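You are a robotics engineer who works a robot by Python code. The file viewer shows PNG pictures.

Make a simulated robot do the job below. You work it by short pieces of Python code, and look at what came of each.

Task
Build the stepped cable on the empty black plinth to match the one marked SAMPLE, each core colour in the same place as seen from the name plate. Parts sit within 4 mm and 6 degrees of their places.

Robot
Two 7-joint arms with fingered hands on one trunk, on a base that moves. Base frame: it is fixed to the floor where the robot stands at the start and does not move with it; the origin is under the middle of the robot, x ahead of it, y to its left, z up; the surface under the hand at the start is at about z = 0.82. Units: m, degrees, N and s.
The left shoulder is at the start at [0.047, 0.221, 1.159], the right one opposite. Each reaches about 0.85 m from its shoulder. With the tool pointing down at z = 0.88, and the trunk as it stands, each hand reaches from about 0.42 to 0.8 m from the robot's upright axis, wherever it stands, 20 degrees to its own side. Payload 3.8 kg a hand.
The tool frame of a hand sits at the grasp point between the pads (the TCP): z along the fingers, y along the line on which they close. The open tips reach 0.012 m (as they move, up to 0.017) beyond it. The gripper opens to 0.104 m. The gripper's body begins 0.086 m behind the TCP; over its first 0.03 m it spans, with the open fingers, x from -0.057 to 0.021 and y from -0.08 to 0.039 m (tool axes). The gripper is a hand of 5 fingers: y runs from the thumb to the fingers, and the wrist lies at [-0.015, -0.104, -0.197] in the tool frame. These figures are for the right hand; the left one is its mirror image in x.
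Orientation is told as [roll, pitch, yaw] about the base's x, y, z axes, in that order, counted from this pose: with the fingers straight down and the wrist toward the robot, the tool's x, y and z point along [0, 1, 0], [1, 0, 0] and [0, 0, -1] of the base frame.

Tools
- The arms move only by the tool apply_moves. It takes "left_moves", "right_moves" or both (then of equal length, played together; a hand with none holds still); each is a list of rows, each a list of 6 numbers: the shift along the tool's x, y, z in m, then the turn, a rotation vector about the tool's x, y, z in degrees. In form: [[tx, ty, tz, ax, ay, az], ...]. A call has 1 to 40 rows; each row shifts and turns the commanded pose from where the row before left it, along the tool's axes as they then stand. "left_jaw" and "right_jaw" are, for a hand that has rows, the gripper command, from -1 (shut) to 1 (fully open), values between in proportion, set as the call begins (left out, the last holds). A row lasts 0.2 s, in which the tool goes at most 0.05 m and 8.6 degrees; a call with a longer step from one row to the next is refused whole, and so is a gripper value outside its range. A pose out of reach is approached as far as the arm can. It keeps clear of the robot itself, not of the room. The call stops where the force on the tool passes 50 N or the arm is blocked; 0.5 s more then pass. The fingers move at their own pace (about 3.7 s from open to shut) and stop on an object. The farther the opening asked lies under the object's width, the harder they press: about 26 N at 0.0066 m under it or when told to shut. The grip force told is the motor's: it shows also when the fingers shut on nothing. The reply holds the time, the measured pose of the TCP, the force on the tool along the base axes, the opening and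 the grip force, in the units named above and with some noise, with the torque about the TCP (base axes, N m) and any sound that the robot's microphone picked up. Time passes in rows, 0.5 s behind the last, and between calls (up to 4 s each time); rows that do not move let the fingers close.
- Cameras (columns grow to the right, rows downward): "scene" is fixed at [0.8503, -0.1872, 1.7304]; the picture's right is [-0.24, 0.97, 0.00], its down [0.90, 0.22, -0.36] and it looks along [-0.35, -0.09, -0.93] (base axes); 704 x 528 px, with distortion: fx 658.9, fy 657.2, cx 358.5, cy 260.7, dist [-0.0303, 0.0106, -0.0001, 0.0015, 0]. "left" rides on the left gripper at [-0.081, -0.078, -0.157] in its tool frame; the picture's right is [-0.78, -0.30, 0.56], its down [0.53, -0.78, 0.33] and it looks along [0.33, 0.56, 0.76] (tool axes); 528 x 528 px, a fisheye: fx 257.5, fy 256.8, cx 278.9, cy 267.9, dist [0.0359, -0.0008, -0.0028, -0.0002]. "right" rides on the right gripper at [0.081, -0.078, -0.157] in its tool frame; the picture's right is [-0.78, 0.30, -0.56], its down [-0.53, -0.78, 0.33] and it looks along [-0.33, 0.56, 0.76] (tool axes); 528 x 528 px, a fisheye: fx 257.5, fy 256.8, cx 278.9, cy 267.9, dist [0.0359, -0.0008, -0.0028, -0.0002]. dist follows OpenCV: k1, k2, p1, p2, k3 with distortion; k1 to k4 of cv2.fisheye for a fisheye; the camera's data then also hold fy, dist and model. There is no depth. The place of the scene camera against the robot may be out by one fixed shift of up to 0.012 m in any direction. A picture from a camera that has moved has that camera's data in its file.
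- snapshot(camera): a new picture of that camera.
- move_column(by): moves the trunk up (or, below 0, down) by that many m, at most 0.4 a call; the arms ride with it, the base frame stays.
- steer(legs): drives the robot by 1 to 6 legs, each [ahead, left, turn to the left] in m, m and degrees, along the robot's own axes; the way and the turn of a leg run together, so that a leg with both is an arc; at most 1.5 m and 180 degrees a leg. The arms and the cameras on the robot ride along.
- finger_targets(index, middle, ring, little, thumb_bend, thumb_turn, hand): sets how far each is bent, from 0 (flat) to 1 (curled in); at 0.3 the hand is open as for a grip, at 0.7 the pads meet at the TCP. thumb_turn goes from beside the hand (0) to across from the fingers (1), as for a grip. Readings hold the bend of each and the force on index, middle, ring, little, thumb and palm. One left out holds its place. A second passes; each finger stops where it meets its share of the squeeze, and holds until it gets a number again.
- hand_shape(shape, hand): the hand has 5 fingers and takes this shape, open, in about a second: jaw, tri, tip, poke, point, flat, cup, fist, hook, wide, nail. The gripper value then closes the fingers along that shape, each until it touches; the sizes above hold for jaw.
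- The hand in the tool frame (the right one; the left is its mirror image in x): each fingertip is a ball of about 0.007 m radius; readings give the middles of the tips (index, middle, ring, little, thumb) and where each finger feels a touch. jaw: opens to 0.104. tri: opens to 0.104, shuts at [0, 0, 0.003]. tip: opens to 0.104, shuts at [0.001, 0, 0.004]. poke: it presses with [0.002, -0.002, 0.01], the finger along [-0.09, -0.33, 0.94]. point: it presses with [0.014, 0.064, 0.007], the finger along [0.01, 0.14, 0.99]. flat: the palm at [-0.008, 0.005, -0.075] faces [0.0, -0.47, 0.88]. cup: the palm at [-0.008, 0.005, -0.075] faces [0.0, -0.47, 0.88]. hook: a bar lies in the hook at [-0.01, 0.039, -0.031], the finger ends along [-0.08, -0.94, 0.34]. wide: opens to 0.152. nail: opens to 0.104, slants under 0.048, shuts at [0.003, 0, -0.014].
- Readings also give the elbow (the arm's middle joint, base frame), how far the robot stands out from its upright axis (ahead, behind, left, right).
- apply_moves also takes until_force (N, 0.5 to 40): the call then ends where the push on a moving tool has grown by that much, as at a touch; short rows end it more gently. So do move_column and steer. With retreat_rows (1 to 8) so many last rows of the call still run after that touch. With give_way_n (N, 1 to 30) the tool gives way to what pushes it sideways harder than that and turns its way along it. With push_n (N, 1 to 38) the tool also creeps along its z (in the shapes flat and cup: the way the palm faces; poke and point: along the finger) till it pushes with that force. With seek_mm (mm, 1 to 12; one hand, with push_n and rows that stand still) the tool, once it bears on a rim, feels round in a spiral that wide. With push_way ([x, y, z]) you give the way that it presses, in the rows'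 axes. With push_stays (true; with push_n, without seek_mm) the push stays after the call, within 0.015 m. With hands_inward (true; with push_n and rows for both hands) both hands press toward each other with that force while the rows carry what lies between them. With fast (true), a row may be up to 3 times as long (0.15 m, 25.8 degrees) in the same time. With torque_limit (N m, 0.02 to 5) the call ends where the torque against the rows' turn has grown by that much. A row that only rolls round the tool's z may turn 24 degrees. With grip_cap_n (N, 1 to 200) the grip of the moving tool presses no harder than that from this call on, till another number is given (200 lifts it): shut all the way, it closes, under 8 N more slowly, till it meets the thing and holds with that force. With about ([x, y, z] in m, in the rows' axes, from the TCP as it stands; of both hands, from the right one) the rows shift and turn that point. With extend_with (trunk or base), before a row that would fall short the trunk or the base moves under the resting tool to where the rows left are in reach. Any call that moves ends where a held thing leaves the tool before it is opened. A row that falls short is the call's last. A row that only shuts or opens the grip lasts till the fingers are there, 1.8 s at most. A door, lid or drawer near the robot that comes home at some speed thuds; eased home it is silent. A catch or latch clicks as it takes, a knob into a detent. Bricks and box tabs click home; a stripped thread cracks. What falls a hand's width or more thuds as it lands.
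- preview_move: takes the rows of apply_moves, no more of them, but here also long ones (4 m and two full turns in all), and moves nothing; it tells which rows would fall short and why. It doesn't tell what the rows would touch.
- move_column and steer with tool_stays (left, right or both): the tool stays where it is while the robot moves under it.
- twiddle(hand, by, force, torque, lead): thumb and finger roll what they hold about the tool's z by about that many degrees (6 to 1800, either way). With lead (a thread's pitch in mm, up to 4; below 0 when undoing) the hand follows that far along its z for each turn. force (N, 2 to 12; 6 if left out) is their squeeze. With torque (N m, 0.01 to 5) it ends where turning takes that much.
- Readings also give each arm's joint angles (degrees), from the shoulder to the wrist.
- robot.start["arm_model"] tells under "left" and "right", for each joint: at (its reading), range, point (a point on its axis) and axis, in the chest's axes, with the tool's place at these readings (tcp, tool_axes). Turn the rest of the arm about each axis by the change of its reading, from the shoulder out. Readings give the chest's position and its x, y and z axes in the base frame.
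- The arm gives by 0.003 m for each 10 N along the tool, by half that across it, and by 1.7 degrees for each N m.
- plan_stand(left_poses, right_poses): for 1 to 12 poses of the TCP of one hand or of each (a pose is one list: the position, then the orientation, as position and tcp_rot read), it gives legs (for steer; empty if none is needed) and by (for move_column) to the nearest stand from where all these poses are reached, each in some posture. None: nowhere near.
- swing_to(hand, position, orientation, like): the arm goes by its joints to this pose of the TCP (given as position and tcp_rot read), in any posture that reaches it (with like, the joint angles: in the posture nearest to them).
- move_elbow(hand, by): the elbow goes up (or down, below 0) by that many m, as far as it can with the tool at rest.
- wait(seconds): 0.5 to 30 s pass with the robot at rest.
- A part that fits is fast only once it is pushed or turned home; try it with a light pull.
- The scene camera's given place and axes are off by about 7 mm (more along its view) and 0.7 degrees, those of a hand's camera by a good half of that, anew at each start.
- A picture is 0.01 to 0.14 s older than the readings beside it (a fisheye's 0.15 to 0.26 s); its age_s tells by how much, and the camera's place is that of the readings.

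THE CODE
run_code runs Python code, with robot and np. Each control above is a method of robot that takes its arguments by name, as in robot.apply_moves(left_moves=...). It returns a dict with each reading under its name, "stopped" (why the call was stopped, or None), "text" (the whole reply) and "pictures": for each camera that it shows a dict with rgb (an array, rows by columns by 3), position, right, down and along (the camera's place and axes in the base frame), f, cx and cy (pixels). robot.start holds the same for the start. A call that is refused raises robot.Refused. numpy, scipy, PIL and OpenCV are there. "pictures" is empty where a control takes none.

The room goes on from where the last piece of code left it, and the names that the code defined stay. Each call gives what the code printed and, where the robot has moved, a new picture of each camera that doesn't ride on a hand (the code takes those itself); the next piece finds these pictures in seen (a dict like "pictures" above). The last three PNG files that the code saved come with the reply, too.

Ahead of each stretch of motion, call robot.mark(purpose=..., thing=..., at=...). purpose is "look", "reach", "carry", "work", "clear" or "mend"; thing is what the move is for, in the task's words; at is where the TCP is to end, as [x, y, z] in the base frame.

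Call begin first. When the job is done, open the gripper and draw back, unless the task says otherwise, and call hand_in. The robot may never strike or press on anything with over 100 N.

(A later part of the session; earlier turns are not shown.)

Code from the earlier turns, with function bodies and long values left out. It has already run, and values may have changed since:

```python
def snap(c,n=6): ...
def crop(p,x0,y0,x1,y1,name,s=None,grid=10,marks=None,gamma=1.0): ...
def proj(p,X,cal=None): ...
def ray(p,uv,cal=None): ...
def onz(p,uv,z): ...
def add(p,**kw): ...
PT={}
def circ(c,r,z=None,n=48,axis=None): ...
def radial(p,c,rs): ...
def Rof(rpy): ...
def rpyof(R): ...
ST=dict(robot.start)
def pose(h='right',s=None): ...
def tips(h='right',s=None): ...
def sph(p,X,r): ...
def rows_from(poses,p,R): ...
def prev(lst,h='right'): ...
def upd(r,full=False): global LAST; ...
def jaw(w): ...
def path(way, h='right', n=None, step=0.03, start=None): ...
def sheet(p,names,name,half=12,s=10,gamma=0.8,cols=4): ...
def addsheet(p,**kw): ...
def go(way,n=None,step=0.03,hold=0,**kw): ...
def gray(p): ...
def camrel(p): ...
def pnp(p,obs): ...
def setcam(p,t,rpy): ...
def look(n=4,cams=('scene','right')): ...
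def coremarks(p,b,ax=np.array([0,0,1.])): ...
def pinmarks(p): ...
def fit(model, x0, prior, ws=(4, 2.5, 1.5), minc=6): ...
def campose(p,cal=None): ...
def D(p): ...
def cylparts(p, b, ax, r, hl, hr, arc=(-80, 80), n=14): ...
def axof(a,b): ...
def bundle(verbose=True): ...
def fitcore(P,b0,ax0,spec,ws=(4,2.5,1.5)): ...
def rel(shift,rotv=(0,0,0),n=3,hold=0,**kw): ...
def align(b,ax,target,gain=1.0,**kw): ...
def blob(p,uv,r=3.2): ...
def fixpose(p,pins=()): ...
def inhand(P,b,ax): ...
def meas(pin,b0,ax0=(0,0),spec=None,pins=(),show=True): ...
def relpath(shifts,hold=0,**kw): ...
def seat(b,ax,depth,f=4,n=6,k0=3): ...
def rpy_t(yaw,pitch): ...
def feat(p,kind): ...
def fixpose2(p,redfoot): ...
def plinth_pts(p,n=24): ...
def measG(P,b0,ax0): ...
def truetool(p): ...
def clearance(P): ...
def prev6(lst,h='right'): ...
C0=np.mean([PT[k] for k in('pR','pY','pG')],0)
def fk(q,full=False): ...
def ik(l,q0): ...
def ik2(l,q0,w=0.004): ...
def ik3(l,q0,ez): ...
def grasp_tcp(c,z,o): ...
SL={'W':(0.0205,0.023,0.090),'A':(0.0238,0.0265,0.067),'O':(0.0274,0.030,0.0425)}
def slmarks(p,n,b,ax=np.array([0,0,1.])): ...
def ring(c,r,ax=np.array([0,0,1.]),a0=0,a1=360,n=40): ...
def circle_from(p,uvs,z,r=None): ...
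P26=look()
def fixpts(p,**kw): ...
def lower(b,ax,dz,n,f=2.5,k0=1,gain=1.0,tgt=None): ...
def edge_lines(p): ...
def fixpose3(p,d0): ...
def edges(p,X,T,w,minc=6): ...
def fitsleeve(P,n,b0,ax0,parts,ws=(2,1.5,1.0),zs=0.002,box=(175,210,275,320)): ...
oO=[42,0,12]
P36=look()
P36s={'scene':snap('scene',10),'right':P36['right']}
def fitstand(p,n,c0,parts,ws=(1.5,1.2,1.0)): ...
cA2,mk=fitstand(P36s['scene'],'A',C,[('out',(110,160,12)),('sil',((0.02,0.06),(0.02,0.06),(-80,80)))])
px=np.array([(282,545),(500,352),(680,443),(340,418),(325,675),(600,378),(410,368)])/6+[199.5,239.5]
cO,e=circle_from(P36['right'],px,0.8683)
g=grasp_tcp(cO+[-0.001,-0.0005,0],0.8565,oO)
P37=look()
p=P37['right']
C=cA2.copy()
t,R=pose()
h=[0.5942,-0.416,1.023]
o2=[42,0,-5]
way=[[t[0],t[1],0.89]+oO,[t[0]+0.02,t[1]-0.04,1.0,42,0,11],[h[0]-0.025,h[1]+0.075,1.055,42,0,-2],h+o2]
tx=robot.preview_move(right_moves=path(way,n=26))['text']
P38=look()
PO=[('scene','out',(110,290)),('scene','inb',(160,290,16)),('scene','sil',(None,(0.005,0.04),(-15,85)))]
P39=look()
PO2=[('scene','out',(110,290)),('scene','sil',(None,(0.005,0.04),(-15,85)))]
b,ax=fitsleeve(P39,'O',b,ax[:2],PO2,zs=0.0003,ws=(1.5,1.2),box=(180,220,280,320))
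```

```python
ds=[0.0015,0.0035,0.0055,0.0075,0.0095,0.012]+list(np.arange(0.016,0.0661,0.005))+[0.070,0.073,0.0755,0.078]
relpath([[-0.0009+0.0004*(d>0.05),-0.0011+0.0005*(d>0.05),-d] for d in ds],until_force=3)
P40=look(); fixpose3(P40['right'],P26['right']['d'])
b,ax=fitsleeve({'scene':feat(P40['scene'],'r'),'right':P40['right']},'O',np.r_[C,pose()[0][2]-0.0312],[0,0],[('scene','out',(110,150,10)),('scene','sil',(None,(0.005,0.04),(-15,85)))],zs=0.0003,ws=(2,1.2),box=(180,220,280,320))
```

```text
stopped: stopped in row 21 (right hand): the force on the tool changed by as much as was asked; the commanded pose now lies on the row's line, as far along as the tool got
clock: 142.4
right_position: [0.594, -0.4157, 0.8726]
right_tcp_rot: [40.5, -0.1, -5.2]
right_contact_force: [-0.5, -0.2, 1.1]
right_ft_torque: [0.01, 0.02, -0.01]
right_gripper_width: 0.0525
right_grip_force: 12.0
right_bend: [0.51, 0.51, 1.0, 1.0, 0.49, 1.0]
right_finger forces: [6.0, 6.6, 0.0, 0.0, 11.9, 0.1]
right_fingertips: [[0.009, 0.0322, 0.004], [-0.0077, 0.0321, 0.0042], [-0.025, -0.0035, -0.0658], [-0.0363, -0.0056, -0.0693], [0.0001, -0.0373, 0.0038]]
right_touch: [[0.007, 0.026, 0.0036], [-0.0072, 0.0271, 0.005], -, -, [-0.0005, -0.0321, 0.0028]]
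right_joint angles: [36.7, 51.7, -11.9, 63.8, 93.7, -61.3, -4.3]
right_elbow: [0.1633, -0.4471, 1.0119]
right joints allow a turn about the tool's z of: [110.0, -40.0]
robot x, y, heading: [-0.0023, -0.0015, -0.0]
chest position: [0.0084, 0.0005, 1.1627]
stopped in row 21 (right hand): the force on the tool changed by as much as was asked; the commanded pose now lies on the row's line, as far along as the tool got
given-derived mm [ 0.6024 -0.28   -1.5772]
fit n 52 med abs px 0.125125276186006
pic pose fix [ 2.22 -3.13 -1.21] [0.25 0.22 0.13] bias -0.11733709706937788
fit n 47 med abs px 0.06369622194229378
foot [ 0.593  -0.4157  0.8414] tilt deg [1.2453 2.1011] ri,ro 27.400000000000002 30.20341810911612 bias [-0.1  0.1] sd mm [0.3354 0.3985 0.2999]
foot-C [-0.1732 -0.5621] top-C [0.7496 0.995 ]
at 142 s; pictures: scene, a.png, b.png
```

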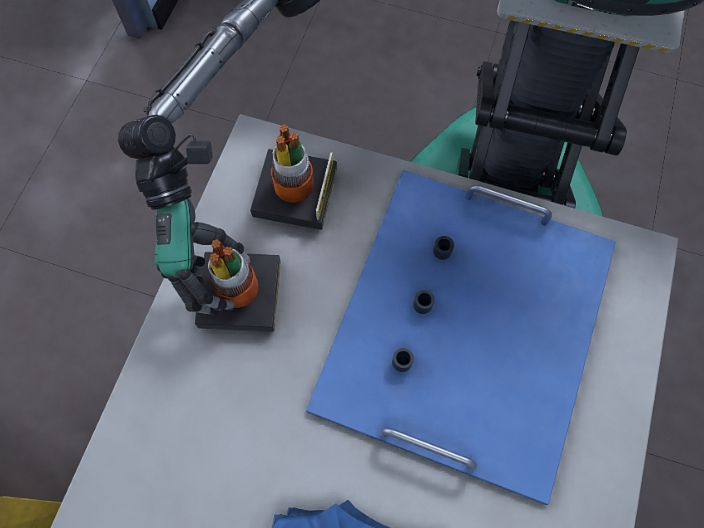

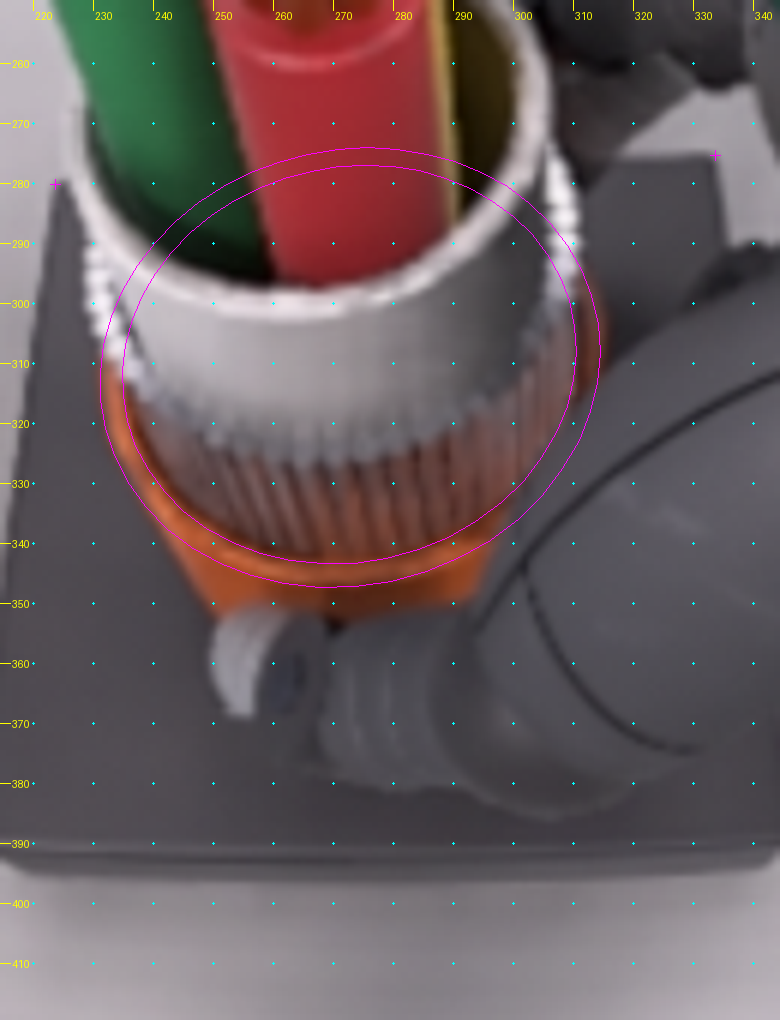

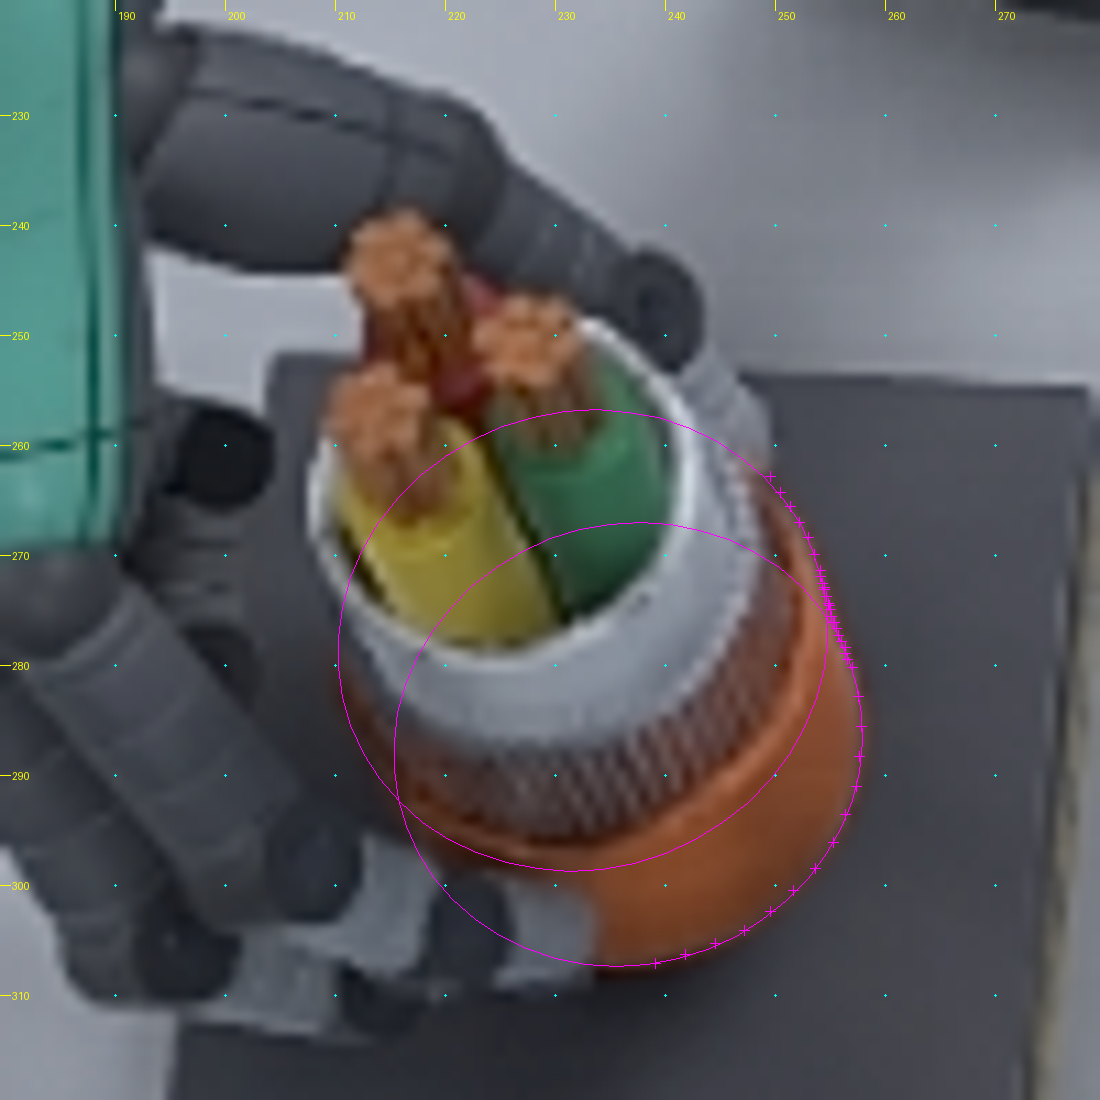

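```python
t,R=pose(); o=list(ST['right_tcp_rot'])
robot.mark(purpose='clear',thing='orange outer sheath',at=[0.55,-0.50,1.08])
upd(robot.apply_moves(right_moves=[[0]*6],right_jaw=jaw(0.09)))
assert ST['right_gripper_width']>0.075
way=[[t[0]-0.002,t[1]-0.04,0.97]+o,[0.55,-0.50,1.08]+o]
tx=robot.preview_move(right_moves=path(way,n=13))['text']; print(tx); assert 'every row' in tx
go(way,n=13,hold=2)
PF=look(n=10)
p=PF['scene']
cO2,mk=fitstand(feat(p,'r'),'O',C,[('out',(110,150,10)),('sil',((0.005,0.04),(0.005,0.04),(-85,85)))])
PC=np.mean([PT[k] for k in('c00','c01','c10','c11')],0); print('plinth centre',PC,'pins centre',C0)
m=sum([slmarks(p,n,np.r_[C0[:2],0.8416])[1:2] for n in 'WAO'],[])+slmarks(p,'O',np.r_[C0[:2],0.8416])[:1]+[proj(p,np.r_[PT[k][:2],0.9803]) for k in('pR','pY','pG')]+pinmarks(p)[3:]+[proj(p,PT[k]) for k in('sR','sY','sG','s00')]
crop(p,185,225,290,335,'a.png',marks=m,gamma=.75)
crop(p,180,115,350,340,'b.png',grid=0,gamma=.8)
crop(PF['right'],0,0,528,528,'c.png',grid=0)
```

```text
stopped: None
clock: 144.1
right_position: [0.5938, -0.4156, 0.871]
right_tcp_rot: [40.5, -0.1, -5.2]
right_contact_force: [0.5, -0.3, 0.7]
right_mean force: [0.2, -0.16, 0.29]
right_ft_torque: [-0.03, -0.03, 0.01]
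right_gripper_width: 0.0905
right_grip_force: 0.1
right_bend: [0.36, 0.36, 0.95, 0.96, 0.35, 0.98]
right_finger forces: [0.0, 0.0, 0.1, 0.1, 0.1, 0.0]
right_fingertips: [[0.0087, 0.0522, 0.004], [-0.0075, 0.0517, 0.0032], [-0.0258, -0.0072, -0.055], [-0.0361, -0.0075, -0.0626], [-0.0001, -0.0533, 0.0032]]
right_joint angles: [36.7, 51.6, -11.8, 63.8, 93.7, -61.3, -4.4]
right_elbow: [0.1633, -0.4471, 1.0119]
right joints allow a turn about the tool's z of: [110.0, -40.0]
robot x, y, heading: [-0.0023, -0.0015, -0.0]
chest position: [0.0085, 0.0004, 1.1627]
every row is in reach
right fingertips at the last pose, as now bent (base frame): [[0.604, -0.495, 1.083], [0.603, -0.508, 1.072], [0.539, -0.553, 1.106], [0.537, -0.566, 1.104], [0.498, -0.493, 1.078]]
stopped: None
clock: 147.2
right_position: [0.5513, -0.4999, 1.08]
right_tcp_rot: [40.5, -0.1, -5.2]
right_contact_force: [-1.0, 0.7, -0.1]
right_mean force: [0.24, 0.02, 0.16]
right_ft_torque: [-0.01, 0.01, 0.02]
right_gripper_width: 0.0905
right_grip_force: 0.0
right_bend: [0.36, 0.36, 0.95, 0.96, 0.35, 0.98]
right_finger forces: [0.0, 0.1, 0.1, 0.0, 0.1, 0.0]
right_fingertips: [[0.0087, 0.0522, 0.004], [-0.0075, 0.0517, 0.0032], [-0.0258, -0.0072, -0.055], [-0.0376, -0.0081, -0.0618], [-0.0001, -0.0533, 0.0032]]
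right_joint angles: [57.6, 63.5, -9.1, 60.4, 94.0, -85.2, 3.0]
right_elbow: [0.167, -0.4805, 1.0913]
right joints allow a turn about the tool's z of: [100.0, -40.0]
robot x, y, heading: [-0.0023, -0.0015, -0.0]
chest position: [0.0085, 0.0004, 1.1627]
given-derived mm [-1.0976 -1.38    0.1228]
fit n 55 med abs px 0.10532985758029101
O [ 0.5929 -0.4155] off pins centre mm [-1.4402 -1.3522] r 30.422426182084575 sd [0.1602 0.1541 0.0826]
plinth centre [ 0.5947 -0.4142  0.8416] pins centre [ 0.5944 -0.4142  0.8575]
at 147 s; pictures: scene, a.png, b.png, c.png
```

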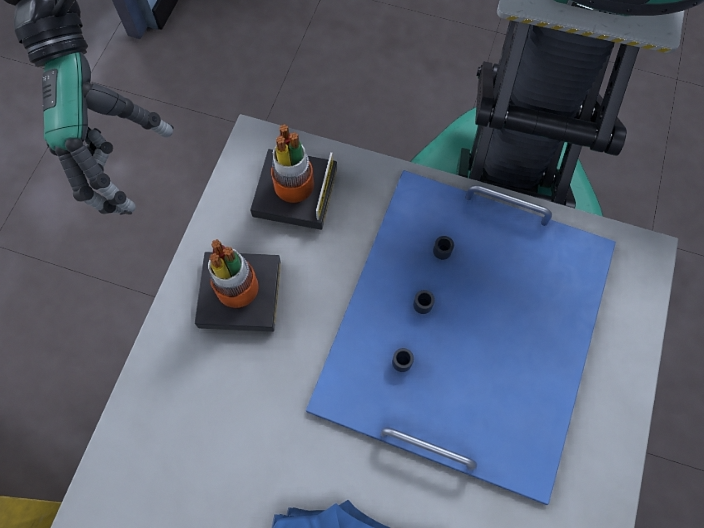

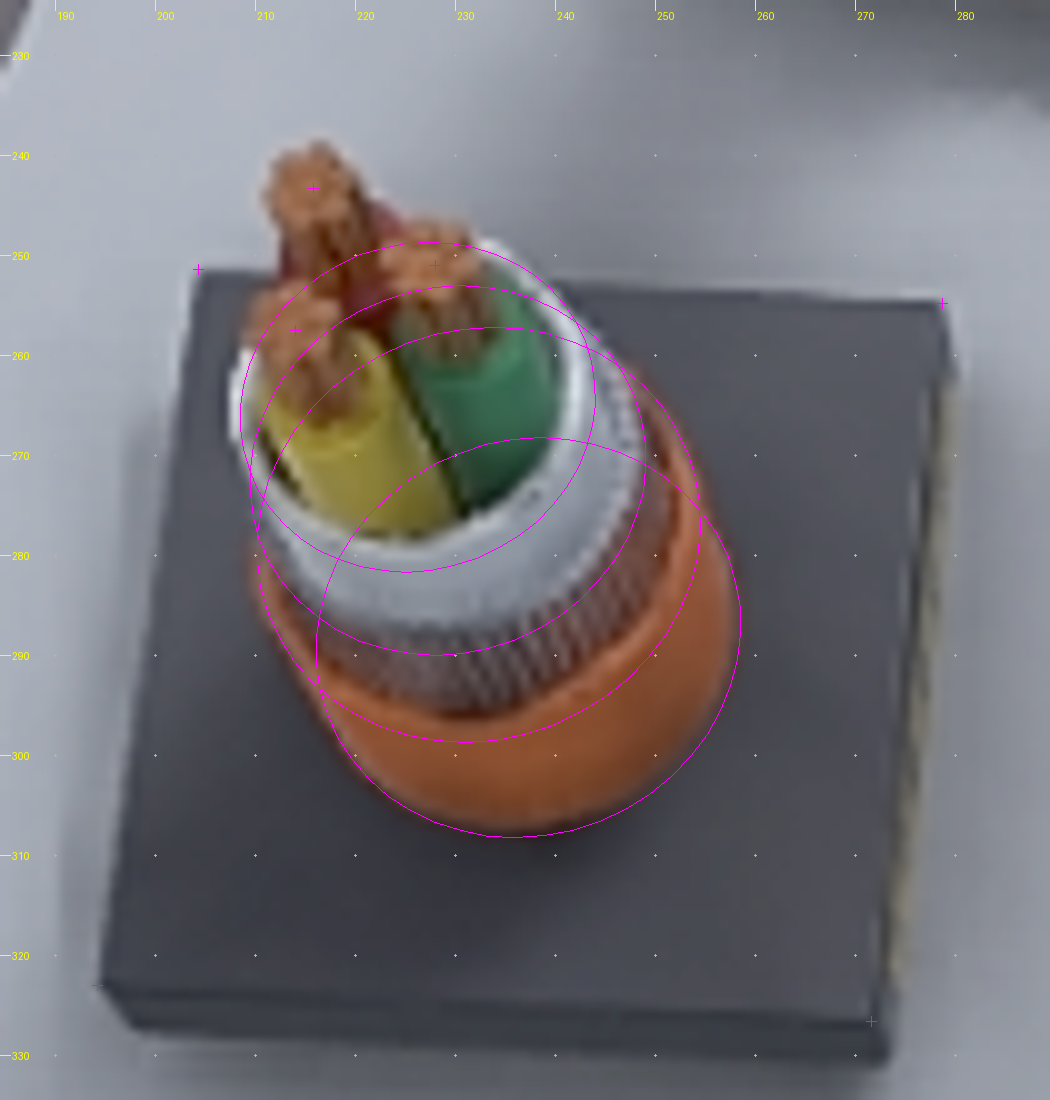

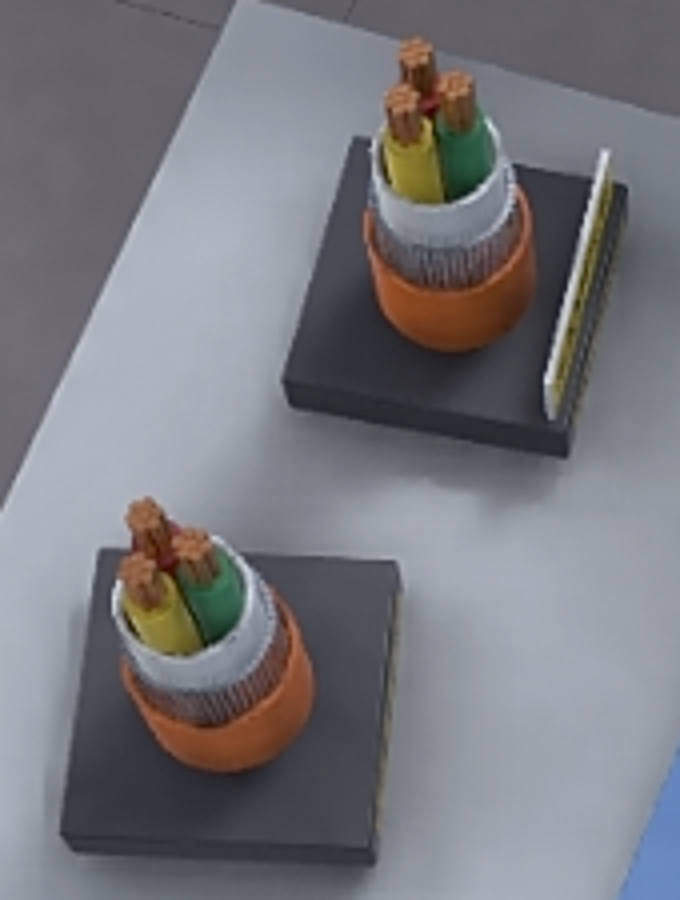

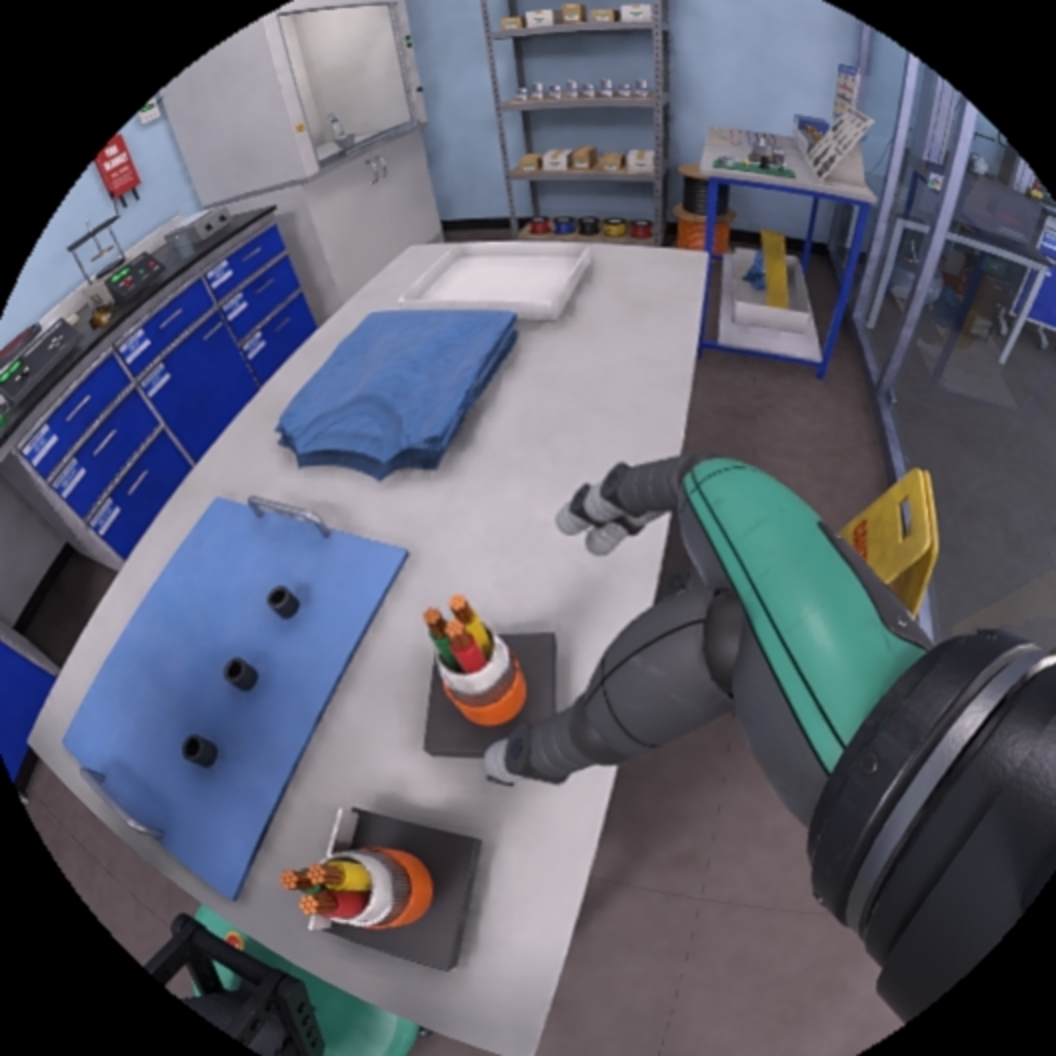

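Request:
hand_in()

```text
Handed in.
```

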